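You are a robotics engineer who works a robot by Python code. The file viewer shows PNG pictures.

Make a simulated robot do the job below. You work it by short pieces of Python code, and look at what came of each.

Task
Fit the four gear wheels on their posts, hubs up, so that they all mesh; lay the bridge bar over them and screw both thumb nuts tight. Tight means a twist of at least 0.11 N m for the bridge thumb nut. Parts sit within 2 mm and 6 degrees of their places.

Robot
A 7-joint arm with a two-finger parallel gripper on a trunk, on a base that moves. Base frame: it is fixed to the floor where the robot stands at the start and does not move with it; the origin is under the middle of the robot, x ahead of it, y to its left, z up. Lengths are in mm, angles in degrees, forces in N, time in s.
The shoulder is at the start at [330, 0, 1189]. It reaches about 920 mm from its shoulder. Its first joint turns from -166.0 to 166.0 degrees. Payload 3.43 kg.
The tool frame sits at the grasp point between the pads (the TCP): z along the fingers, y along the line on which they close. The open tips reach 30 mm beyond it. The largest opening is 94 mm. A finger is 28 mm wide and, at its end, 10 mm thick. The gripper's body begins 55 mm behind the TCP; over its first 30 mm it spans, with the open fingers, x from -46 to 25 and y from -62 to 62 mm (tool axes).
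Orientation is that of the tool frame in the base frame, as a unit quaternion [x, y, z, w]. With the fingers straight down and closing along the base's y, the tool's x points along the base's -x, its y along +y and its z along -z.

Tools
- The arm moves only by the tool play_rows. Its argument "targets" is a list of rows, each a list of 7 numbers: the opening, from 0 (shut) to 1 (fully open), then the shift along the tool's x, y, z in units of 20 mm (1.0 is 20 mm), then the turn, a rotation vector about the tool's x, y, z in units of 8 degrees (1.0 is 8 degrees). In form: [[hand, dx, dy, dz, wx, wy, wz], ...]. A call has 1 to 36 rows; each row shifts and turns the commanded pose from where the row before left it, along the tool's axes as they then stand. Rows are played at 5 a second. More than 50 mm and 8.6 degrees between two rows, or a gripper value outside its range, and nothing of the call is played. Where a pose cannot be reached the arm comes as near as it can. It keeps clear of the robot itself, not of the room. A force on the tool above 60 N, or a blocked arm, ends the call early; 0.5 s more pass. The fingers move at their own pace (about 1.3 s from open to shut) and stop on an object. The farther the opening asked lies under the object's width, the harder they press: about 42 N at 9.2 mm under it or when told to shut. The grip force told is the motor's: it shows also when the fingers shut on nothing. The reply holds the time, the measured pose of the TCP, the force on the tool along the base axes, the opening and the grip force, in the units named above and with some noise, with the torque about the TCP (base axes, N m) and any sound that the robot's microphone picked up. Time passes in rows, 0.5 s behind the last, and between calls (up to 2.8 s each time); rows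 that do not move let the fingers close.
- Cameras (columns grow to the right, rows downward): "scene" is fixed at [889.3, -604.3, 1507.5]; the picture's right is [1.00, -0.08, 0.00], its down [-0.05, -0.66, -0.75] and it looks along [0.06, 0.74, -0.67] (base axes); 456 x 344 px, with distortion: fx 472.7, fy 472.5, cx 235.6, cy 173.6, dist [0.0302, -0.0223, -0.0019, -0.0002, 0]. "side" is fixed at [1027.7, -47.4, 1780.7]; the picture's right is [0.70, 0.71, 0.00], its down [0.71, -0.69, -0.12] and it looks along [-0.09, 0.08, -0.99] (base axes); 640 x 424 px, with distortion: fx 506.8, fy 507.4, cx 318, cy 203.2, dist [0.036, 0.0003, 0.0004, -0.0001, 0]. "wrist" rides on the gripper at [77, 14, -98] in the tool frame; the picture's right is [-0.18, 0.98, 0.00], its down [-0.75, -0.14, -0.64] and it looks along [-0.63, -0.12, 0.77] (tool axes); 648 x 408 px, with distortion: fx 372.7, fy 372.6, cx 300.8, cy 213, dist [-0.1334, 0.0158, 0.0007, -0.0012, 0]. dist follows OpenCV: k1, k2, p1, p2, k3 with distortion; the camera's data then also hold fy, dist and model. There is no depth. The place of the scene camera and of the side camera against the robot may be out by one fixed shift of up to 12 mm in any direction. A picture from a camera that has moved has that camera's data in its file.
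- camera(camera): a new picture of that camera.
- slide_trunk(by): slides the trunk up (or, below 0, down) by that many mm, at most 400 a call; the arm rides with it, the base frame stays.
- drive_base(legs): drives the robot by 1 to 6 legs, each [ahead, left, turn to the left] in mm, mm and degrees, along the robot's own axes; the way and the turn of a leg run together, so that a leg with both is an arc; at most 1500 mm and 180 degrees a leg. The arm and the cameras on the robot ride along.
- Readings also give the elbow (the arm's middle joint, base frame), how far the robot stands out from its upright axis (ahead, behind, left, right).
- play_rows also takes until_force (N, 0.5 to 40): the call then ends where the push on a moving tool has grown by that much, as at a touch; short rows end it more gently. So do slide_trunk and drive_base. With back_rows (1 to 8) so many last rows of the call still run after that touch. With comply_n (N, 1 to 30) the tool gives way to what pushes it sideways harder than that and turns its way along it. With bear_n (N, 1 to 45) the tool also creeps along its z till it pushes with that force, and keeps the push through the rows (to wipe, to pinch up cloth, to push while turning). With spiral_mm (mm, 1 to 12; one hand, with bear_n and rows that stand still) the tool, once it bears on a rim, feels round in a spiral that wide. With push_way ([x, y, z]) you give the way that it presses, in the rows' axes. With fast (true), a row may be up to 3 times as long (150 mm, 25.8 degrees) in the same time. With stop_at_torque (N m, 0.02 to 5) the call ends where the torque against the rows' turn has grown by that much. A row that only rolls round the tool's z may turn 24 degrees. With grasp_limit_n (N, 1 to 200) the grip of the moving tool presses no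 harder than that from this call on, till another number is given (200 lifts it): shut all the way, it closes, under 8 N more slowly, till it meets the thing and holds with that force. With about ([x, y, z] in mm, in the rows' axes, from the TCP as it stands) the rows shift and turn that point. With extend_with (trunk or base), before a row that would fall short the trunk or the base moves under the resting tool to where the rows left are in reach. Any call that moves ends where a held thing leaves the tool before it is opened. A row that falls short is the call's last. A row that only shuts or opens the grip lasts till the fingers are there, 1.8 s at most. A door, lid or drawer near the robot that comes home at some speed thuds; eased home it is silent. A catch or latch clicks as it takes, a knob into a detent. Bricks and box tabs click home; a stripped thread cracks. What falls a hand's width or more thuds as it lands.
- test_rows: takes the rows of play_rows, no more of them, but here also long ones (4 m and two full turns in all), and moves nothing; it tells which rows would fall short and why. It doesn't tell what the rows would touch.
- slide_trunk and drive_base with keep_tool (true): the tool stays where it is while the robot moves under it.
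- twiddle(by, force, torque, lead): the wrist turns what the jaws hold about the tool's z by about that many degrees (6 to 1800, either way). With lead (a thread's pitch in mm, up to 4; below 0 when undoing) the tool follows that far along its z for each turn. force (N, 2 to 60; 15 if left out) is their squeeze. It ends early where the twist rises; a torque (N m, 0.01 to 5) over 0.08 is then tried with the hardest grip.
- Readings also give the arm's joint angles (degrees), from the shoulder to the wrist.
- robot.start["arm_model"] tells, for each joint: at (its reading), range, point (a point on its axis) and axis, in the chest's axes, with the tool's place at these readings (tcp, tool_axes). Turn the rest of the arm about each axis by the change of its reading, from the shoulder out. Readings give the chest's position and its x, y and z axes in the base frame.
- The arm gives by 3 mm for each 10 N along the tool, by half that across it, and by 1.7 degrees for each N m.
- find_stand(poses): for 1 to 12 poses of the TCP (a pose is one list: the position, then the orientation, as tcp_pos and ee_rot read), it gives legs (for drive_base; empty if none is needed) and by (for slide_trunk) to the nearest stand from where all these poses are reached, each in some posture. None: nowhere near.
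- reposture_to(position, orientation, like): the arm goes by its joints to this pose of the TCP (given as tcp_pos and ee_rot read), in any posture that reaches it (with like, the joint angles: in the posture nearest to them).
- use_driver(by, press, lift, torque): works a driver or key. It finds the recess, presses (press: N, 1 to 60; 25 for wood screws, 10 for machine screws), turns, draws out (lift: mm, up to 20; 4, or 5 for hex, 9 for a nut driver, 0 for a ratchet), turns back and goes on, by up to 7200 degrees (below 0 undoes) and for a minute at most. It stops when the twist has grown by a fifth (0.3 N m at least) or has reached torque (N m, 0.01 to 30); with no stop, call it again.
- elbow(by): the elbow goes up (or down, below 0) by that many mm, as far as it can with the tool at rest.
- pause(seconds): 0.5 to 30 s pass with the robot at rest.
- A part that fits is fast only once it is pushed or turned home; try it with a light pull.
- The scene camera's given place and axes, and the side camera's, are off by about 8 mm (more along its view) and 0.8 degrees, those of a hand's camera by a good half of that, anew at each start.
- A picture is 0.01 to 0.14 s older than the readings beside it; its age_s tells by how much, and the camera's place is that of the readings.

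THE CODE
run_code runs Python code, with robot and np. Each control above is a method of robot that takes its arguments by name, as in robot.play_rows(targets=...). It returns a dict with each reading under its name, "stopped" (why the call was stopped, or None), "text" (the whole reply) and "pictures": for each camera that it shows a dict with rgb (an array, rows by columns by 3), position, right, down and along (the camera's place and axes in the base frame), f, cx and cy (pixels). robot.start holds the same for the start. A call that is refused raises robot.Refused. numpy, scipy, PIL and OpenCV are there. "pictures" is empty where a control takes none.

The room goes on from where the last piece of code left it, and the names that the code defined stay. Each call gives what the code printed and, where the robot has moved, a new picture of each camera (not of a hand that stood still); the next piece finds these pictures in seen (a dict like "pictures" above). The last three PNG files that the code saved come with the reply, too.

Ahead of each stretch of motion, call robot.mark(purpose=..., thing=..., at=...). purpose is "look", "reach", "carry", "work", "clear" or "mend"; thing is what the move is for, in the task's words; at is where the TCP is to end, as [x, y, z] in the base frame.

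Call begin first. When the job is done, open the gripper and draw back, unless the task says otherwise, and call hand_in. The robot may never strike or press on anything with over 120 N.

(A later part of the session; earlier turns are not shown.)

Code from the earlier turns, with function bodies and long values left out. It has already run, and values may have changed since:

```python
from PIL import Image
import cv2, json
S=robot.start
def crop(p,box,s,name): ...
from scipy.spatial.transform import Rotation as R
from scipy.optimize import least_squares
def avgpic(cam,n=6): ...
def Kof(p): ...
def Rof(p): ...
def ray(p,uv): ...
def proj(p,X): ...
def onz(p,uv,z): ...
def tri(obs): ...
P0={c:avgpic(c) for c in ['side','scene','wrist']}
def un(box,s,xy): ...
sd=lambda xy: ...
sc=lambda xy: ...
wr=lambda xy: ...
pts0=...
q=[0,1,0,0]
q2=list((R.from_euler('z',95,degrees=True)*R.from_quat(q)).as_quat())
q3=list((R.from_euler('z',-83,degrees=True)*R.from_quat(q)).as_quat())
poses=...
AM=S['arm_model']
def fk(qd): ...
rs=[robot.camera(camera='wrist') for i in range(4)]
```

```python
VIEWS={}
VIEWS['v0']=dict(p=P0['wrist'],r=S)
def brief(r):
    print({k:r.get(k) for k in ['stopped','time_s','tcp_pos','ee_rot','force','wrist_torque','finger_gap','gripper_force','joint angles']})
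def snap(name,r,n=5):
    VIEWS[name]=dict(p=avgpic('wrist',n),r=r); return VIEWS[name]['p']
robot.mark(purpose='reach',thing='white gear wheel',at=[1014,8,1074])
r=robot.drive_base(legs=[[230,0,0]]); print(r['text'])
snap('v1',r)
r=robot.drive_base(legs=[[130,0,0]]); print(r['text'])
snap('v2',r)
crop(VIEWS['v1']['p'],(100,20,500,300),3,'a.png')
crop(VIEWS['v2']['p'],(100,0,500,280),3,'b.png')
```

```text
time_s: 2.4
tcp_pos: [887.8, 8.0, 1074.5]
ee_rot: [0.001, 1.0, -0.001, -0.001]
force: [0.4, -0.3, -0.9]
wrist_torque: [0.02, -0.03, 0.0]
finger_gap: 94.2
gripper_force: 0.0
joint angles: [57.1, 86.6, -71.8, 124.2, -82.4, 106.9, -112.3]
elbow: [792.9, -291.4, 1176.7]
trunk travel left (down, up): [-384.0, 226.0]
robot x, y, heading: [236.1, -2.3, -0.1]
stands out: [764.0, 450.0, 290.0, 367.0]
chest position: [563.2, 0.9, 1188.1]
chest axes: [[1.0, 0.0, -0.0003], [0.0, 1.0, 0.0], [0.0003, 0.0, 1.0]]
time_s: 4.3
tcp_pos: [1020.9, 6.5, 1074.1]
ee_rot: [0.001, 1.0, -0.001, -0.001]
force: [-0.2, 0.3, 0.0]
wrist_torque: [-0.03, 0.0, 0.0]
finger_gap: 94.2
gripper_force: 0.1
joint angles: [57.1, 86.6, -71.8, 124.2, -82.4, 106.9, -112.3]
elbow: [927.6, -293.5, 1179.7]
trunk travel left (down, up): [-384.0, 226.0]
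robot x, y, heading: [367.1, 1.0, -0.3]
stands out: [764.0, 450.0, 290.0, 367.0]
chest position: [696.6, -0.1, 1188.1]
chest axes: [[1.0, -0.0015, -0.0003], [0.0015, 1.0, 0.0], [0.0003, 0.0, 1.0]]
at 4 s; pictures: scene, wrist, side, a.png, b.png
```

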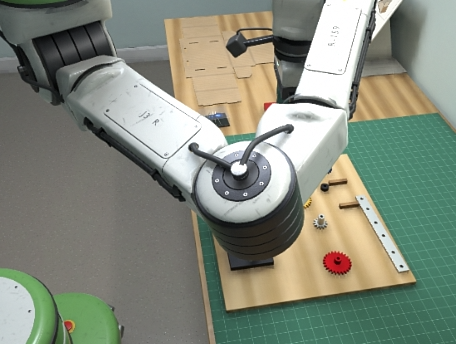

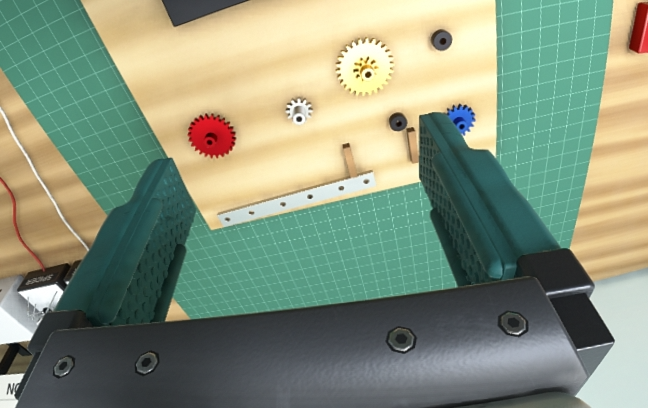

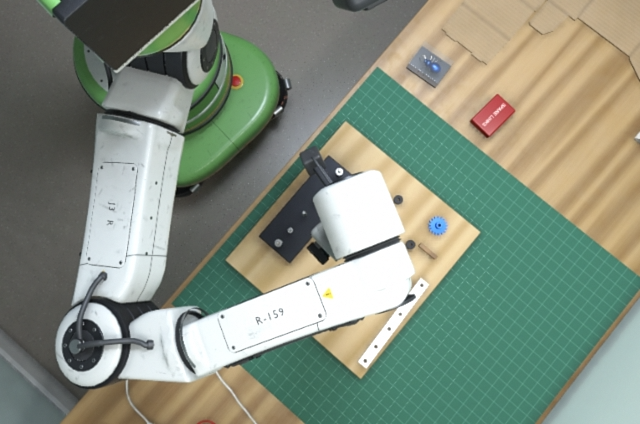

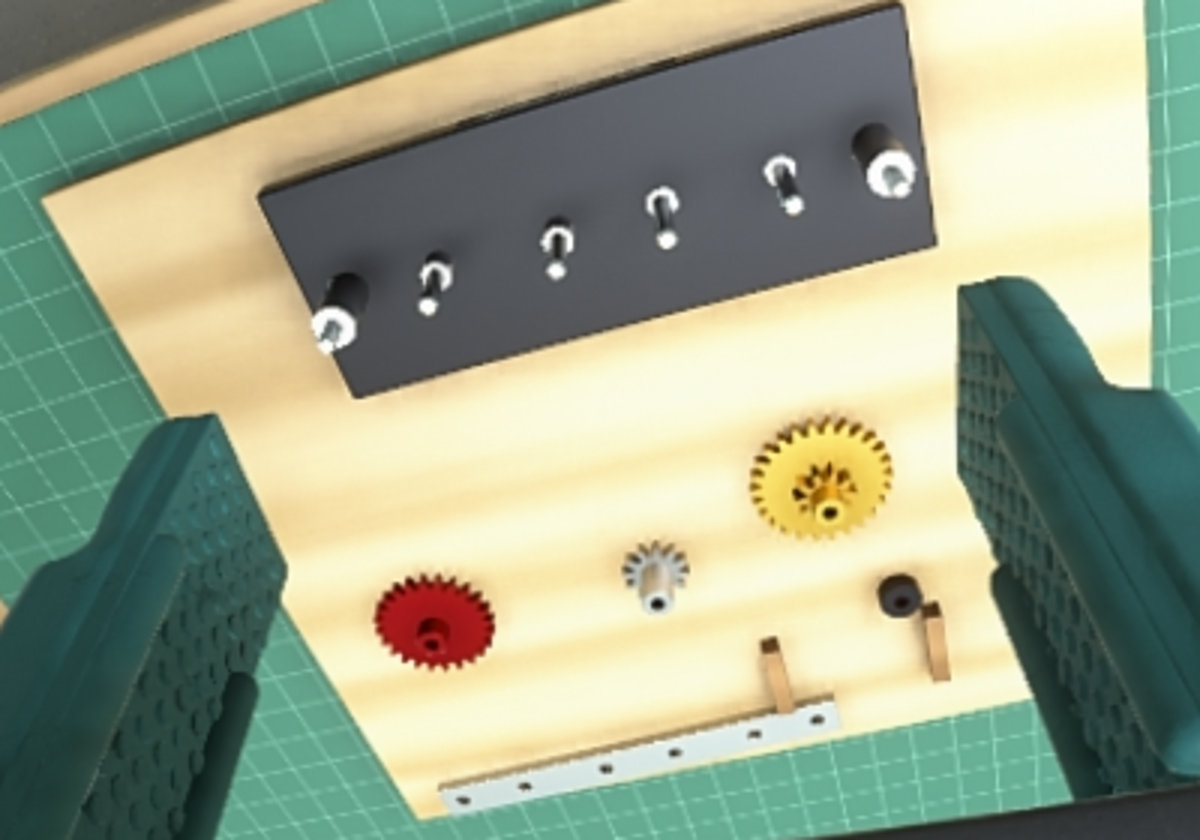

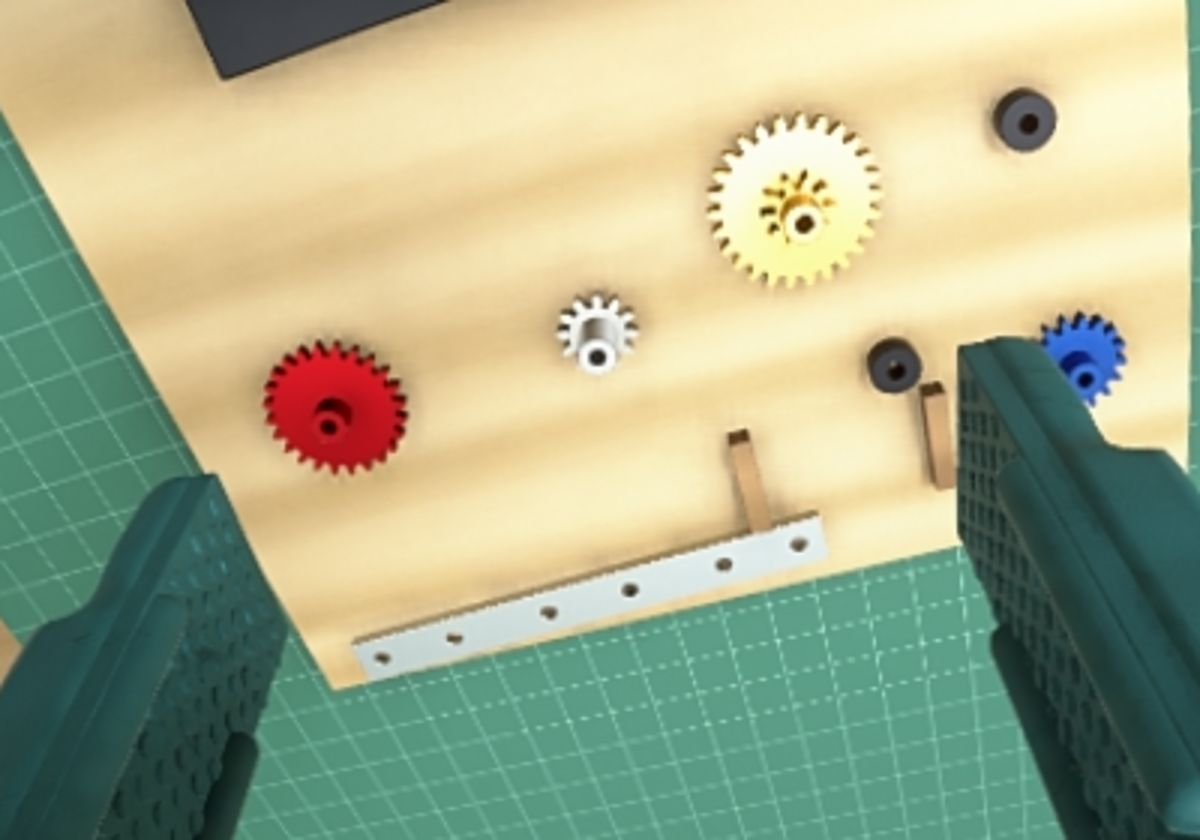

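```python
def gray(p): return p['rgb'].astype(float).mean(2)
def blob(p,uv,rad,dark=True,ch=None,it=4):
    g=gray(p) if ch is None else p['rgb'][...,ch].astype(float)
    g=g.astype(np.float32); u,v=uv; s=8
    for i in range(it):
        xs=np.arange(-rad*s,rad*s+1)/s; X,Y=np.meshgrid(xs,xs)
        I=cv2.remap(g,(X+u).astype(np.float32),(Y+v).astype(np.float32),cv2.INTER_CUBIC)
        if dark: I=-I
        rr=np.hypot(X,Y); m=rr<=rad
        hi=I[rr<rad*.5].max(); lo=np.median(I[m&(rr>rad*.85)])
        w=np.clip((I-lo)/(hi-lo)-.35,0,.25)*m
        u+=(w*X).sum()/w.sum(); v+=(w*Y).sum()/w.sum()
    return (u,v)
OBS={}
for k,(a,b) in pts0.items():
    if k in('sA','sB'): continue
    OBS[('side',k)]=sd(a); OBS[('scene',k)]=sc(b)
for k,xy in {'sA':(292,82),'t1':(320,205),'t2':(353,338),'t3':(387,466),'t4':(425,628),'sB':(460,740),'cB':(461,787),'cA':(294,127)}.items(): OBS[('scene',k)]=un((205,170),10,xy)
for k,xy in {'p1':(930,149),'p2':(960,357),'p4':(152,318),'t1':(796,384),'t2':(649,413),'t3':(516,440),'t4':(364,469),'cA':(909,345),'cB':(251,476)}.items(): OBS[('v0',k)]=wr(xy)
OBS[('v0','b4')]=un((0,0),2,(388,493))
for k,xy in {'b4':(41,199),'b3':(419,820),'p1':(903,6),'p2':(937,244),'p3':(356,399),'p4':(258,197),'t1':(793,205),'t2':(667,239),'t3':(557,270),'t4':(428,306),'sA':(899,188),'sB':(326,345),'cA':(891,172),'cB':(334,327),
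 'c1':(780,170),'c2':(662,201),'c3':(557,241),'c4':(435,275),'yel':(829,512),'white':(657,603),'red':(431,642),'n2':(901,600),'h1':(817,719),'h2':(754,734),'h3':(674,752),'h4':(606,768),'h5':(525,786),'h6':(463,800)}.items(): OBS[('v1',k)]=un((100,20),3,xy)
for k,xy in {'b3':(332,690),'p3':(224,80),'yel':(804,223),'white':(597,357),'red':(328,426),'blue':(1085,379),'n1':(1029,123),'n2':(896,369),'h1':(799,544),'h2':(724,564),'h3':(630,590),'h4':(549,612),'h5':(454,638),'h6':(382,658)}.items(): OBS[('v2',k)]=un((100,0),3,xy)
def picof(v): return P0[v] if v in('side','scene') else VIEWS[v]['p']
for (v,k),uv in list(OBS.items()):
    if k[0]=='h' or k in('yel','white'):
        rad={'side':2.8,'scene':2.5,'v1':3.6,'v2':4.2}[v]
        n=blob(picof(v),uv,rad); 
        if np.hypot(n[0]-uv[0],n[1]-uv[1])<1: OBS[(v,k)]=n
        else: print('far',v,k,n,uv)
def corr(p,d,w=None):
    q=dict(p); M=Rof(p); q['position']=np.array(p['position'])+M@d[:3]
    M=M@R.from_rotvec(np.radians(d[3:6])).as_matrix()
    if w is not None:
        q['position']=q['position']+w[:3]; M=R.from_rotvec(np.radians(w[3:])).as_matrix()@M
    q['right'],q['down'],q['along']=M.T; return q
GROUPS=[['b1','b2','b3','b4'],['p1','p2','p3','p4'],['h1','h2','h3','h4','h5','h6'],['t1','t2','t3','t4'],['sA','sB'],['cA','cB'],['n1','n2'],['c1','c2'],['c3','c4']]
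VERT=[('t1','c1'),('t2','c2'),('t3','c3'),('t4','c4'),('sA','cA'),('sB','cB')]
PT={}
def bundle(show=True):
    global DW,DS,DC,DV
    names=sorted({k for v,k in OBS}); vs=sorted({v for v,k in OBS if v not in('side','scene')})
    X0=[]
    for k in names:
        o=[(picof(v),uv) for (v,kk),uv in OBS.items() if kk==k]
        X0.append(PT[k] if k in PT else tri(o)[0] if len(o)>1 else onz(*o[0],835))
    nv=len(vs)
    def f(x,rep=False):
        X=dict(zip(names,x[18+6*nv:].reshape(-1,3))); res=[]
        cams={'side':corr(P0['side'],x[6:12]),'scene':corr(P0['scene'],x[12:18])}
        for i,v in enumerate(vs):
            w=x[18+6*i:24+6*i]; cams[v]=corr(VIEWS[v]['p'],x[:6],w); res+=list(w[:3]/.25)+list(w[3:]/.05)
        for v,c in cams.items():
            ks=[k for (vv,k) in OBS if vv==v]
            e=proj(c,[X[k] for k in ks])-np.array([OBS[(v,k)] for k in ks]); res+=list(e.ravel()/.3)
            if rep: print(v,'rms',np.sqrt((e**2).mean()).round(2),[(k,a.round(1)) for k,a in zip(ks,e) if np.abs(a).max()>.7])
        res+=list(x[:3]/3)+list(x[3:6]/.4)+list(x[6:9]/9)+list(x[9:12]/.6)+list(x[12:15]/9)+list(x[15:18]/.6)
        for g in GROUPS:
            z=np.array([X[k][2] for k in g if k in X]); res+=list((z-z.mean())/.1)
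        for a,b in VERT:
            if a in X and b in X: res+=list((X[a]-X[b])[:2]/.05)
        return np.array(res)
    s=least_squares(f,np.r_[np.zeros(18+6*nv),np.ravel(X0)],loss='soft_l1',f_scale=2)
    x=s.x; sig=np.sqrt(np.diag(np.linalg.pinv(s.jac.T@s.jac)))
    DW,DS,DC=x[:6],x[6:12],x[12:18]; DV={v:x[18+6*i:24+6*i] for i,v in enumerate(vs)}
    PT.update(dict(zip(names,x[18+6*nv:].reshape(-1,3))))
    if show:
        f(x,True); print('DW',DW,sig[:6]); print(DS,DC); print(DV)
        for k,sg in zip(names,sig[18+6*nv:].reshape(-1,3)): print(k,PT[k],sg)
bundle()
```

```text
far scene yel (np.float64(298.2938713767925), np.float64(193.77391119450053)) (298.6, 192.0)
side rms 0.1 []
scene rms 0.17 []
v0 rms 0.28 [('b4', array([-0.1,  1. ]))]
v1 rms 0.16 []
v2 rms 0.13 []
DW [ 2.   -2.08  0.83  0.26  0.02  0.33] [3.02 3.03 2.84 0.11 0.13 0.11]
[ -1.36   4.88 -15.22  -0.42  -0.39  -0.34] [  3.68   4.13 -18.97  -0.37  -0.54   0.19]
{'v0': array([ 0.11, -0.03,  0.19, -0.05, -0.08,  0.02]), 'v1': array([-0.23,  0.12, -0.15,  0.04,  0.09, -0.  ]), 'v2': array([ 0.09, -0.07, -0.05,  0.01,  0.  , -0.02])}
b1 [867.01 173.35 812.51] [3.11 3.36 3.18]
b2 [1204.35  205.79  812.5 ] [3.28 3.46 3.18]
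b3 [1238.85 -151.44  812.54] [3.24 3.3  3.18]
b4 [ 901.46 -183.67  812.48] [3.01 3.22 3.18]
blue [1138.09  155.47  829.55] [3.17 3.31 3.34]
c1 [937.46  57.9  827.06] [3.01 3.16 3.23]
c2 [941.05  20.23 827.05] [3.   3.15 3.23]
c3 [944.65 -13.98 835.17] [3.   3.15 3.19]
c4 [948.33 -54.82 835.17] [3.   3.16 3.19]
cA [934.41  87.39 852.1 ] [3.01 3.17 3.11]
cB [951.66 -87.01 852.09] [2.99 3.16 3.11]
h1 [1196.26   52.29  819.02] [3.18 3.25 3.2 ]
h2 [1200.32   22.91  819.01] [3.17 3.24 3.2 ]
h3 [1205.64  -15.15  819.02] [3.17 3.24 3.2 ]
h4 [1210.49  -48.91  819.02] [3.17 3.24 3.2 ]
h5 [1216.    -89.79  819.01] [3.18 3.26 3.2 ]
h6 [1220.55 -122.1   819.01] [3.18 3.27 3.2 ]
n1 [1049.79  135.83  823.82] [3.07 3.25 3.24]
n2 [1126.51   91.25  823.8 ] [3.13 3.23 3.23]
p1 [894.65  99.12 824.89] [3.02 3.19 3.11]
p2 [972.2  106.86 824.9 ] [3.05 3.21 3.11]
p3 [992.39 -97.96 824.91] [3.02 3.19 3.11]
p4 [ 914.64 -105.9   824.89] [3.   3.18 3.11]
red [1108.   -103.78  828.63] [3.08 3.21 3.19]
sA [934.41  87.38 864.57] [3.01 3.17 3.11]
sB [951.65 -87.01 864.57] [2.99 3.16 3.11]
t1 [937.46  57.9  857.37] [3.01 3.16 3.1 ]
t2 [941.05  20.24 857.38] [3.   3.15 3.1 ]
t3 [944.65 -13.97 857.37] [3.   3.15 3.1 ]
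t4 [948.33 -54.81 857.38] [3.   3.16 3.1 ]
white [1097.28   -6.96  837.22] [3.07 3.18 3.19]
yel [1065.44   62.91  837.34] [3.06 3.19 3.2 ]
at 4 s; pictures: none, as the robot has not moved
```

```python
def toolpose(r): return np.array(r['tcp_pos'],float),R.from_quat(r['ee_rot']).as_matrix()
for v in VIEWS:
    t,M=toolpose(VIEWS[v]['r']); p=VIEWS[v]['p']; print(M.T@(p['position']-t)); print((M.T@Rof(p)).T*100)
from PIL import ImageDraw
def overlay(p,box,s,name,pts=(),lines=(),gamma=1):
    a=(255*(p['rgb']/255.)**gamma).astype(np.uint8)
    im=Image.fromarray(a).crop(box); im=im.resize((im.width*s,im.height*s),Image.BICUBIC); d=ImageDraw.Draw(im)
    T=lambda uv:((uv[0]-box[0]+.5)*s-.5,(uv[1]-box[1]+.5)*s-.5)
    for X in pts:
        x,y=T(proj(p,X)[0]); d.ellipse((x-2,y-2,x+2,y+2),fill=(255,0,255))
    for L in lines: d.line([T(u) for u in proj(p,L)],fill=(0,255,0))
    if name: im.save(name)
    return im
def side_by(ims,name):
    W=sum(i.width for i in ims);H=max(i.height for i in ims);o=Image.new('RGB',(W,H));x=0
    for i in ims:o.paste(i,(x,0));x+=i.width
    o.save(name)
t,M=toolpose(VIEWS['v1']['r']); c=corr(VIEWS['v1']['p'],np.r_[0,0,0,DW[3:]])
L=[[t+M@np.array(a) for a in [(14,s*47.1,-20),(14,s*47.1,30),(14,s*57.1,30),(14,s*47.1,30),(-14,s*47.1,30),(-14,s*47.1,-20)]] for s in(1,-1)]
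side_by([overlay(c,(110,140,210,280),6,None,lines=L,gamma=.6),overlay(c,(400,100,510,240),6,None,lines=L,gamma=.6)],'a.png')
```

```text
[ 77.22  14.75 -97.28]
[[-18.14  98.34  -0.41]
 [-75.2  -14.15 -64.38]
 [-63.37 -11.37  76.52]]
[ 76.12  14.15 -97.98]
[[-18.17  98.34  -0.19]
 [-75.33 -14.04 -64.25]
 [-63.21 -11.53  76.63]]
[ 78.43  14.55 -97.97]
[[-18.28  98.31  -0.28]
 [-75.21 -14.17 -64.37]
 [-63.32 -11.55  76.53]]
at 4 s; pictures: a.png
```

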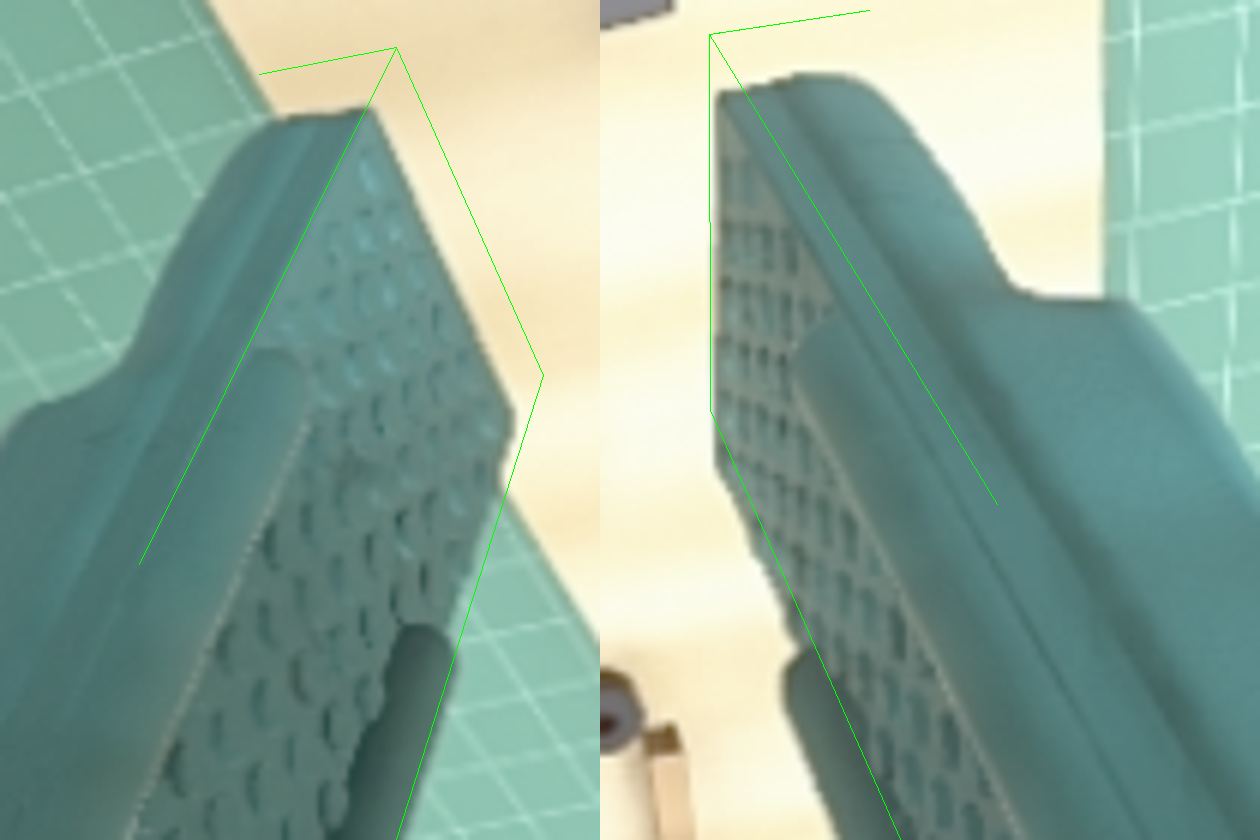

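```python
for v in VIEWS:
    r=VIEWS[v]['r']; print(VIEWS[v]['p']['position'],r['tcp_pos'],r['chest position'],r['ee_rot'],r['joint angles'])
print(seen['wrist']['position'])
ps=[robot.camera(camera='wrist')['pictures']['wrist'] for i in range(4)]
for p in ps: print(p['position'],p['along']*100,p['age_s'],np.abs(p['rgb'].astype(float)-ps[0]['rgb']).mean())
FT={(14,-47.1):un((110,140),6,(372,106)),(-14,-47.1):un((110,140),6,(516,416)),(14,47.1):un((400,100),6,(717-600,92)),(-14,47.1):un((400,100),6,(716-600,468))}
Rn=np.mean([toolpose(V['r'])[1].T@Rof(V['p']) for V in VIEWS.values()],0); Rn=R.from_matrix(Rn).as_matrix()
NOM=dict(VIEWS['v0']['p']); NOM['position']=np.array([77.2,14.3,-97.8]); NOM['right'],NOM['down'],NOM['along']=Rn.T
def f(x):
    c=corr(NOM,np.r_[x[:3],DW[3:]]); return (proj(c,[(np.sign(a)*x[3],b,30) for a,b in FT])-np.array(list(FT.values()))).ravel()
s=least_squares(f,[0,0,0,14]); print(s.x,s.fun,corr(NOM,np.r_[s.x[:3],DW[3:]])['position'])
```

```text
[ 577.1   23.2 1171.8] [654.1, 8.1, 1074.4] [329.7, 0.2, 1188.1] [0.001, 1.0, -0.001, -0.001] [57.1, 86.6, -71.8, 124.2, -82.4, 106.9, -112.3]
[ 811.9   22.5 1172.6] [887.8, 8.0, 1074.5] [563.2, 0.9, 1188.1] [0.001, 1.0, -0.001, -0.001] [57.1, 86.6, -71.8, 124.2, -82.4, 106.9, -112.3]
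[ 942.7   21.4 1172.2] [1020.9, 6.5, 1074.1] [696.6, -0.1, 1188.1] [0.001, 1.0, -0.001, -0.001] [57.1, 86.6, -71.8, 124.2, -82.4, 106.9, -112.3]
[ 942.7   21.4 1172.2]
[ 942.7   21.4 1172.2] [ 63.15 -11.83 -76.64] 0.092 0.0
[ 942.7   21.4 1172.2] [ 63.15 -11.83 -76.64] 0.092 13.734580509158397
[ 942.7   21.4 1172.2] [ 63.15 -11.83 -76.64] 0.092 23.73974471475833
[ 942.7   21.4 1172.2] [ 63.15 -11.83 -76.64] 0.092 6.23145374404906
[ 0.68 -3.24  3.78 13.54] [-0.15  0.26  0.48  1.63 -0.12 -0.17 -0.14 -1.62] [ 77.12  14.99 -92.82]
at 4 s; pictures: none, as the robot has not moved
```

```python
def camat(p,r,d=None,w=None):
    t,M=toolpose(r) if isinstance(r,dict) else r
    if w is not None: t=t+w[:3]; M=R.from_rotvec(np.radians(w[3:])).as_matrix()@M
    c=corr(NOM,DW if d is None else d); q=dict(p); q['position']=t+M@c['position']; q['right'],q['down'],q['along']=(M@Rof(c)).T; return q
def cam(v): 
    if v=='side': return corr(P0[v],DS)
    if v=='scene': return corr(P0[v],DC)
    return camat(VIEWS[v]['p'],VIEWS[v]['r'],None,DV.get(v))
TOOLOBS=[((a*13.6/14,b,30),uv,1.2) for (a,b),uv in FT.items()]
FIX=[]
def bundle(show=True,only=None):
    global DW,DS,DC,DV
    names=sorted({k for v,k in OBS}); vs=sorted({v for v,k in OBS if v not in('side','scene')})
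    X0=[]
    for k in names:
        o=[(cam(v),uv) for (v,kk),uv in OBS.items() if kk==k]
        X0.append(PT[k] if k in PT else tri(o)[0] if len(o)>1 else onz(*o[0],835))
    nv=len(vs); KS={v:[k for (vv,k) in OBS if vv==v] for v in vs+['side','scene']}
    def f(x,rep=False):
        X=dict(zip(names,x[18+6*nv:].reshape(-1,3))); res=[]
        cams={'side':corr(P0['side'],x[6:12]),'scene':corr(P0['scene'],x[12:18])}
        for i,v in enumerate(vs):
            w=x[18+6*i:24+6*i]; cams[v]=camat(VIEWS[v]['p'],VIEWS[v]['r'],x[:6],w); res+=list(w[:3]/.25)+list(w[3:]/.06)
        for v,c in cams.items():
            ks=KS[v]
            e=proj(c,[X[k] for k in ks])-np.array([OBS[(v,k)] for k in ks]); res+=list(e.ravel()/.25)
            if rep: print(v,'rms',np.sqrt((e**2).mean()).round(2),[(k,a.round(1)) for k,a in zip(ks,e) if np.abs(a).max()>.7], x[18+6*vs.index(v):24+6*vs.index(v)] if v in vs else '')
        c=corr(NOM,x[:6]); e=proj(c,[a for a,b,s in TOOLOBS])-np.array([b for a,b,s in TOOLOBS])
        res+=list((e/np.array([[s] for a,b,s in TOOLOBS])).ravel())
        if rep: print('tool',e.ravel())
        res+=list(x[:3]/3.5)+list(x[3:6]/.4)+list(x[6:9]/10)+list(x[9:12]/.6)+list(x[12:15]/10)+list(x[15:18]/.6)
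        for g in GROUPS:
            z=np.array([X[k][2] for k in g if k in X]); res+=list((z-z.mean())/.1)
        for a,b in VERT:
            if a in X and b in X: res+=list((X[a]-X[b])[:2]/.05)
        for k,ax,val,sg in FIX: res.append((X[k]@np.array(ax)-val)/sg)
        return np.array(res)
    x0=np.r_[DW,DS,DC,np.ravel([DV.get(v,np.zeros(6)) for v in vs]),np.ravel(X0)]
    s=least_squares(f,x0,loss='soft_l1',f_scale=2,max_nfev=25)
    x=s.x; sig=np.sqrt(np.diag(np.linalg.pinv(s.jac.T@s.jac)))
    DW,DS,DC=x[:6],x[6:12],x[12:18]; DV={v:x[18+6*i:24+6*i] for i,v in enumerate(vs)}
    PT.update(dict(zip(names,x[18+6*nv:].reshape(-1,3))))
    if show:
        f(x,True); print('DW',DW,sig[:6],corr(NOM,DW)['position']); print(DS,DC)
        for k,sg in zip(names,sig[18+6*nv:].reshape(-1,3)):
            if only is None or k in only: print(k,PT[k],sg)
bundle()
```

```text
side rms 0.11 [] 
scene rms 0.16 [] 
v0 rms 0.26 [('b4', array([-0.2,  0.8]))] [ 0.01  0.03  0.23 -0.04 -0.06  0.04]
v1 rms 0.16 [] [ 0.07 -0.07 -0.29  0.01  0.04  0.  ]
v2 rms 0.11 [] [-0.08  0.05  0.03  0.05  0.02 -0.05]
tool [-0.04 -0.25  0.45  1.47 -0.14  0.08 -0.32 -1.12]
DW [ 0.56 -2.91  3.66  0.38  0.09  0.16] [0.41 0.37 0.72 0.1  0.11 0.1 ] [ 76.97  14.84 -93.13]
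[  0.15   8.49 -15.32  -0.34  -0.5   -0.5 ] [  6.81   8.11 -21.25  -0.38  -0.69   0.1 ]
b1 [866.98 172.36 807.76] [0.82 1.   1.12]
b2 [1205.71  205.73  807.75] [1.17 1.14 1.12]
b3 [1241.35 -152.84  807.79] [1.18 0.96 1.12]
b4 [ 902.62 -186.26  807.72] [0.71 0.81 1.11]
blue [1139.37  154.98  824.91] [1.01 0.92 1.42]
c1 [938.08  56.6  822.33] [0.62 0.56 1.25]
c2 [941.8   18.77 822.32] [0.62 0.55 1.25]
c3 [945.52 -15.61 830.47] [0.62 0.57 1.18]
c4 [949.34 -56.62 830.47] [0.64 0.59 1.18]
cA [934.93  86.21 847.51] [0.62 0.58 1.02]
cB [952.78 -88.98 847.5 ] [0.64 0.62 1.02]
h1 [1198.07   51.6   814.22] [1.02 0.8  1.15]
h2 [1202.23   22.12  814.2 ] [1.02 0.79 1.15]
h3 [1207.67  -16.09  814.21] [1.03 0.8  1.15]
h4 [1212.64  -49.98  814.21] [1.05 0.82 1.15]
h5 [1218.3  -91.   814.2] [1.07 0.86 1.15]
h6 [1222.96 -123.44  814.2 ] [1.09 0.9  1.15]
n1 [1050.83  135.06  819.13] [0.79 0.78 1.23]
n2 [1127.93   90.52  819.09] [0.94 0.75 1.23]
p1 [894.96  97.85 820.19] [0.63 0.65 1.01]
p2 [972.82 105.81 820.19] [0.73 0.68 1.01]
p3 [993.85 -99.97 820.21] [0.7  0.68 1.01]
p4 [ 915.65 -108.05  820.19] [0.65 0.68 1.01]
red [1109.96 -105.4   823.95] [0.87 0.75 1.15]
sA [934.93  86.2  860.05] [0.62 0.58 1.02]
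sB [952.77 -88.98 860.05] [0.64 0.62 1.02]
t1 [938.08  56.59 852.82] [0.62 0.56 1.  ]
t2 [941.81  18.77 852.83] [0.62 0.55 1.  ]
t3 [945.52 -15.6  852.82] [0.62 0.57 1.  ]
t4 [949.35 -56.61 852.83] [0.64 0.59 1.  ]
white [1098.93   -8.19  832.56] [0.82 0.65 1.14]
yel [1066.78   61.91  832.63] [0.78 0.64 1.16]
at 4 s; pictures: none, as the robot has not moved
```

```python
from scipy.spatial.transform import Slerp
from scipy.interpolate import BSpline
RD=R.from_quat([0,1,0,0])
def ori(yaw): return R.from_euler('z',yaw,degrees=True)*RD
def yawof(r):
    M=toolpose(r)[1]; return np.degrees(np.arctan2(-M[0,1],M[1,1]))
LAST=r
CMD=[np.array([1021.0,6.9,1074.2]),R.from_quat(r['ee_rot'])]
def mkrows(ps,Rs,hands,start=None):
    p,Q=start or CMD; rows=[]
    for pn,Qn,h in zip(ps,Rs,hands):
        rows.append([float(h)]+list(map(float,Q.inv().apply(np.array(pn)-p)/20))+list(map(float,(Q.inv()*Qn).as_rotvec(degrees=True)/8))); p,Q=np.array(pn),Qn
    return rows
def plan(way,Q1,hand,v=32,w=7.5,rot=(0,1),nmin=2):
    p0,Q0=CMD; C=np.array([p0]+[np.array(a,float) for a in way]); k=min(2,len(C)-1)
    kn=np.r_[[0]*k,np.linspace(0,1,len(C)-k+1),[1]*k]; D=BSpline(kn,C,k)(np.linspace(0,1,600))
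    sl=np.r_[0,np.cumsum(np.linalg.norm(np.diff(D,axis=0),axis=1))]; Lg=sl[-1]
    fr=sl/Lg if Lg>1e-6 else np.linspace(0,1,600)
    a=np.clip((fr-rot[0])/(rot[1]-rot[0]),0,1); ang=np.degrees((Q0.inv()*Q1).magnitude())
    cost=np.r_[0,np.cumsum(np.maximum(np.diff(sl)/v,np.diff(a)*ang/w)+1e-9)]
    n=max(nmin,int(np.ceil(cost[-1]+2)))
    vel=np.minimum(1,np.minimum(np.arange(n)+1,n-np.arange(n))/3.); c=np.cumsum(vel)/vel.sum()*cost[-1]
    ps=np.array([np.interp(c,cost,D[:,i]) for i in range(3)]).T; Rs=Slerp([0,1],R.concatenate([Q0,Q1]))(np.clip(np.interp(c,cost,a),0,1))
    return mkrows(ps,[Rs[i] for i in range(n)],[hand]*n)
def go(way,yaw,hand,hold=0,v=32,w=7.5,rot=(0,1),test=True,**kw):
    global LAST
    Q1=yaw if isinstance(yaw,R) else ori(yaw)
    rows=plan(way,Q1,hand,v,w,rot)+[[hand,0,0,0,0,0,0]]*hold
    r=robot.play_rows(targets=rows,**kw); LAST=r
    if r['stopped']: CMD[:]=[np.array(r['tcp_pos']),R.from_quat(r['ee_rot'])]; print(r['text'])
    else: CMD[:]=[np.array(way[-1],float),Q1]
    st(r); return r
def st(r):
    M=toolpose(r)[1]
    print('stop',r['stopped'],'t',r['time_s'],'tcp',r['tcp_pos'],'cmd',CMD[0],'yaw %.2f'%yawof(r),'lean',np.degrees(M[:2,2]),'F',r['force'],'T',r['wrist_torque'],'gap',r['finger_gap'],r['gripper_force'],'q',r['joint angles'],'chest',r['chest position'])
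    ex=[l for l in r['text'].split('\n') if l.split(':')[0] not in('time_s','tcp_pos','ee_rot','force','wrist_torque','finger_gap','gripper_force','joint angles','elbow','trunk travel left (down, up)','robot x, y, heading','stands out','chest position','chest axes')]
    if ex: print(ex)
YP=-84.2
rows=plan([[1099,-8,1010],[1099,-8,915]],ori(YP),32/94); print(len(rows),robot.test_rows(targets=rows)['text'])
robot.mark(purpose='reach',thing='white gear wheel',at=[1099,-8,851])
r=go([[1099,-8,1010],[1099,-8,915]],YP,32/94)
snap('v3',r); crop(VIEWS['v3']['p'],(0,0,648,320),2,'a.png')
```

```text
14 every row is in reach
stop None t 7.4 tcp [1097.9, -7.6, 915.8] cmd [1099.   -8.  915.] yaw -84.16 lean [-0.02  0.32] F [-0.3, 0.6, -0.6] T [0.01, -0.01, 0.0] gap 32.6 0.1 q [57.3, 81.9, -94.4, 110.3, -98.9, 88.4, -42.6] chest [694.9, -0.3, 1188.3]
["joints allow a turn about the tool's z of: [220.0, -130.0]"]
at 7 s; pictures: scene, wrist, side, a.png
```

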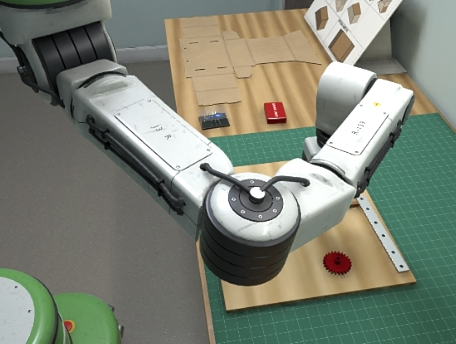

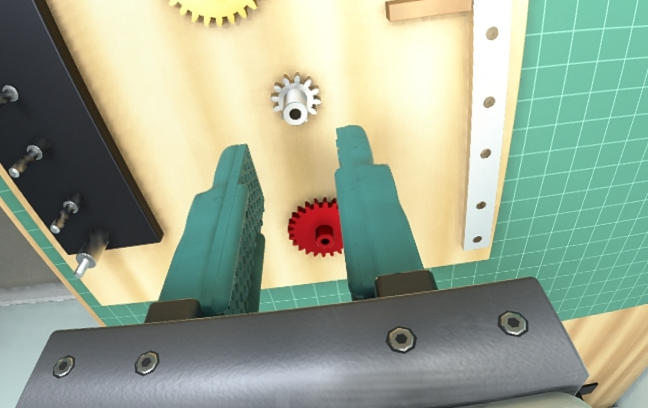

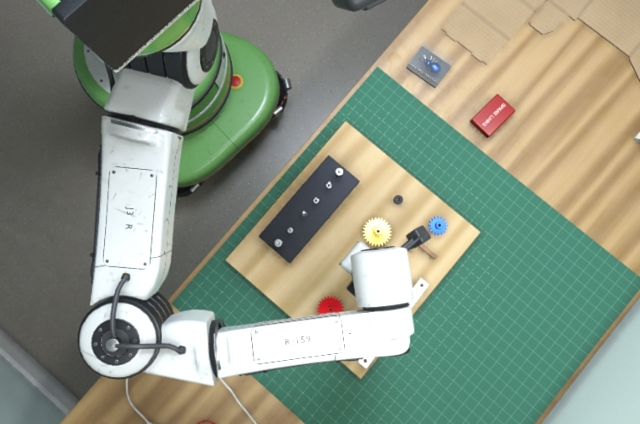

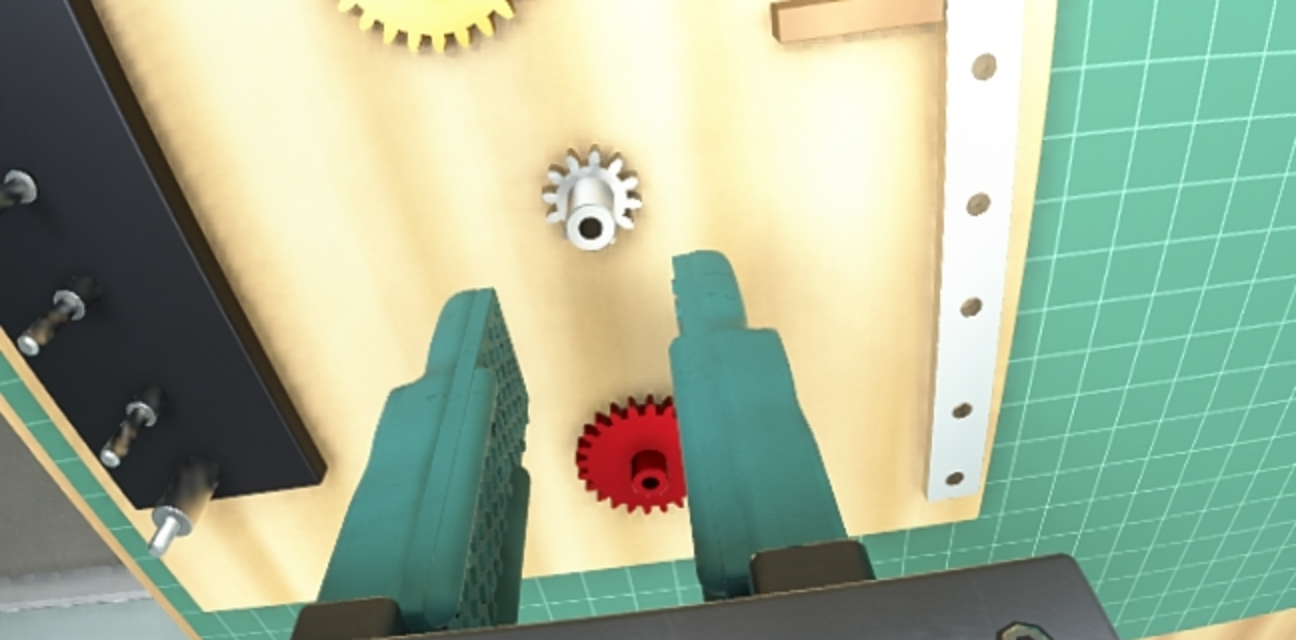

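```python
def add(v,d,box=(0,0),s=2,dark={},bright={}):
    for k,xy in d.items():
        uv=un(box,s,xy)
        if k in dark: uv=blob(picof(v),uv,dark[k],True,ch=0 if k=='red' else 2 if k=='blue' else None)
        if k in bright: uv=blob(picof(v),uv,bright[k],False)
        OBS[(v,k)]=uv
        if k in PT: print(k,np.array(uv),'shift',np.array(uv)-un(box,s,xy),'pred err',np.array(uv)-proj(cam(v),PT[k])[0])
add('v3',{'white':(590,228),'red':(650,482),'h2':(984,66),'h3':(978,204),'h4':(971,307),'h5':(962,410),'h6':(954,478),'b3':(978,518),'b4':(204,612),'p3':(321,484),'p4':(135,509),'t3':(28,347),'t4':(108,458),'sB':(156,551),'c3':(68,305),'c4':(142,412)},
 dark={'white':9,'red':6.5,'h2':10,'h3':9,'h4':8,'h5':7,'h6':7})
bundle()
side_by([overlay(cam('v3'),(0,70,130,290),5,None,pts=list(PT.values())),overlay(cam('v3'),(255,60,335,140),8,None,pts=list(PT.values()))],'a.png')
```

```text
white [294.78 113.71] shift [ 0.03 -0.04] pred err [-5.21  2.46]
red [324.72 241.14] shift [-0.03  0.39] pred err [-3.25  2.87]
h2 [491.81  33.09] shift [0.06 0.34] pred err [-3.65  1.94]
h3 [488.7  101.81] shift [-0.05  0.06] pred err [-3.27  2.01]
h4 [485.37 153.38] shift [0.12 0.13] pred err [-2.9   2.41]
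h5 [480.72 205.06] shift [-0.03  0.31] pred err [-2.31  2.57]
h6 [476.99 238.92] shift [0.24 0.17] pred err [-2.26  2.42]
b3 [488.75 258.75] shift [0. 0.] pred err [-1.18  2.76]
b4 [101.75 305.75] shift [0. 0.] pred err [-1.83  2.44]
p3 [160.25 241.75] shift [0. 0.] pred err [-2.58  2.64]
p4 [ 67.25 254.25] shift [0. 0.] pred err [-3.14  1.79]
t3 [ 13.75 173.25] shift [0. 0.] pred err [-2.18  2.31]
t4 [ 53.75 228.75] shift [0. 0.] pred err [-2.49  1.01]
sB [ 77.75 275.25] shift [0. 0.] pred err [-2.3   1.99]
c3 [ 33.75 152.25] shift [0. 0.] pred err [-3.63  2.53]
c4 [ 70.75 205.75] shift [0. 0.] pred err [-2.05  1.21]
side rms 0.13 [] 
scene rms 0.19 [] 
v0 rms 0.3 [('b4', array([-0.2,  1.1]))] [ 0.19  0.02  0.29 -0.03 -0.2   0.02]
v1 rms 0.19 [('t3', array([-0.7, -0.1]))] [ 0.01 -0.02 -0.12 -0.01  0.01  0.02]
v2 rms 0.12 [] [-0.45  0.11  0.08  0.04  0.06 -0.02]
v3 rms 0.23 [('c3', array([ 0.8, -0.1]))] [ 0.15 -0.09 -0.25  0.05 -0.01 -0.04]
tool [-0.25 -0.3   0.16  1.34 -0.96  0.49 -1.04 -0.78]
DW [ 1.12 -2.77  3.36  0.44 -0.03  0.05] [0.32 0.33 0.64 0.07 0.07 0.08] [ 76.96  15.4  -93.45]
[  2.3    6.1  -11.83  -0.42  -0.7   -0.55] [  7.35   8.22 -17.23  -0.33  -0.79   0.04]
b1 [866.06 170.69 810.45] [0.66 0.74 0.74]
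b2 [1202.44  204.25  810.45] [0.77 0.83 0.74]
b3 [1238.76 -151.89  810.49] [0.57 0.56 0.74]
b4 [ 901.97 -185.78  810.43] [0.38 0.43 0.73]
blue [1136.69  153.84  827.18] [0.66 0.64 1.17]
c1 [937.14  56.26 823.84] [0.38 0.35 0.9 ]
c2 [940.91  18.57 823.83] [0.36 0.33 0.9 ]
c3 [944.51 -15.85 832.4 ] [0.32 0.31 0.65]
c4 [948.65 -56.3  832.23] [0.3  0.31 0.65]
cA [933.84  85.72 849.19] [0.39 0.38 0.68]
cB [952.01 -88.83 849.19] [0.31 0.31 0.68]
h1 [1195.14   51.28  816.53] [0.54 0.49 0.76]
h2 [1199.38   22.01  816.52] [0.49 0.44 0.76]
h3 [1204.83  -15.88  816.52] [0.49 0.45 0.76]
h4 [1209.84  -49.67  816.53] [0.49 0.47 0.76]
h5 [1215.64  -90.48  816.54] [0.5  0.5  0.76]
h6 [1220.24 -122.67  816.53] [0.52 0.53 0.76]
n1 [1048.88  134.03  821.38] [0.49 0.51 0.93]
n2 [1125.46   89.89  821.35] [0.57 0.47 0.93]
p1 [893.86  97.07 822.5 ] [0.42 0.43 0.67]
p2 [971.22 105.03 822.5 ] [0.46 0.43 0.67]
p3 [992.68 -99.79 822.55] [0.3  0.33 0.66]
p4 [ 914.57 -107.59  822.54] [0.34 0.35 0.66]
red [1107.85 -104.85  826.57] [0.35 0.4  0.72]
sA [933.85  85.71 861.73] [0.39 0.38 0.65]
sB [952.   -88.83 861.74] [0.31 0.31 0.64]
t1 [937.13  56.25 854.28] [0.38 0.35 0.63]
t2 [940.91  18.58 854.29] [0.36 0.33 0.63]
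t3 [944.54 -15.86 854.27] [0.31 0.31 0.62]
t4 [948.64 -56.29 854.27] [0.3  0.31 0.62]
white [1096.66   -8.08  834.92] [0.33 0.35 0.69]
yel [1064.88   61.48  834.68] [0.45 0.39 0.88]
at 7 s; pictures: a.png
```

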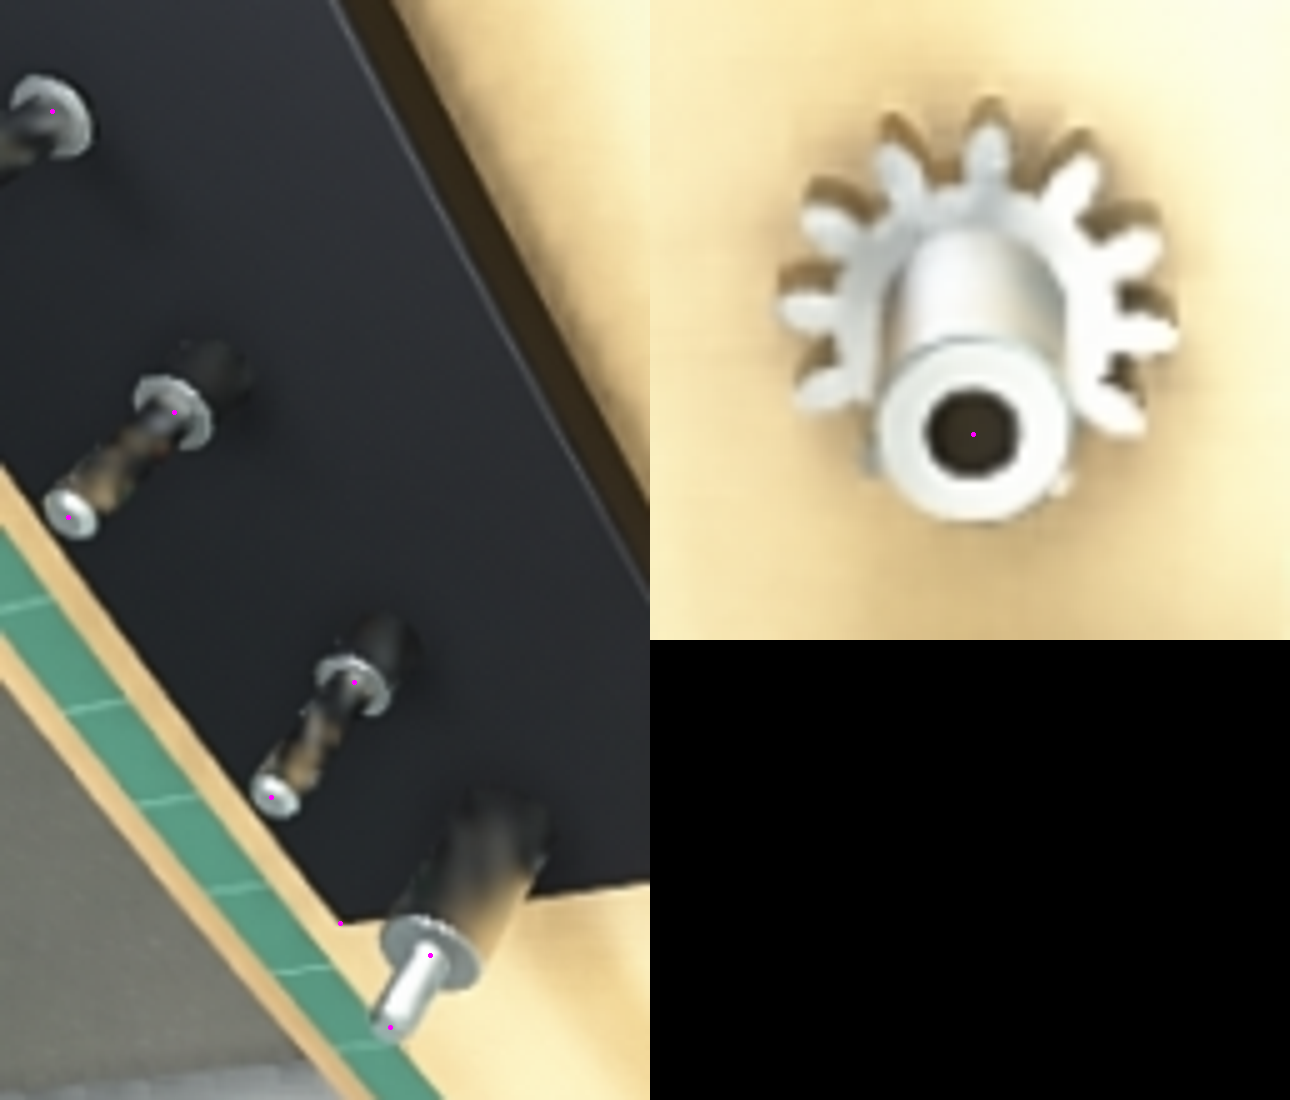

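```python
def sync(r=None):
    r=r or LAST; CMD[:]=[np.array(r['tcp_pos'],float),R.from_quat(r['ee_rot'])]
def ortho(c,ctr,z,half,s=10,name=None):
    xs=(np.arange(int(2*half*s)+1))/s-half; X,Y=np.meshgrid(ctr[0]+xs,ctr[1]-xs)
    uv=proj(c,np.c_[X.ravel(),Y.ravel(),np.full(X.size,z)]).reshape(X.shape+(2,)).astype(np.float32)
    im=Image.fromarray(cv2.remap(c['rgb'],uv[...,0],uv[...,1],cv2.INTER_CUBIC))
    if name: im.save(name)
    return im
def circ(c,r,n=60,M=np.eye(3)): a=np.linspace(0,2*np.pi,n); return np.array(c)+np.c_[r*np.cos(a),r*np.sin(a),0*a]@M.T
sync()
r=go([[1096.5,-8,890],[1096.5,-8,854]],YP,26/94,v=20)
snap('v4',r)
t,M=toolpose(r)
overlay(cam('v4'),(200,80,400,240),6,'a.png',pts=[PT['white']],lines=[circ(PT['white'],6),[t+M@[0,0,10],t+M@[0,0,40]]])
```

```text
stop None t 9.0 tcp [1096.5, -7.9, 852.1] cmd [1096.5   -8.   854. ] yaw -84.09 lean [-0.15 -0.17] F [-0.2, 0.0, 0.7] T [-0.02, -0.03, 0.0] gap 26.4 0.0 q [57.3, 77.0, -100.1, 107.9, -105.5, 84.8, -43.6] chest [694.9, -0.3, 1188.6]
["joints allow a turn about the tool's z of: [230.0, -130.0]"]
at 9 s; pictures: scene, wrist, side, a.png
```

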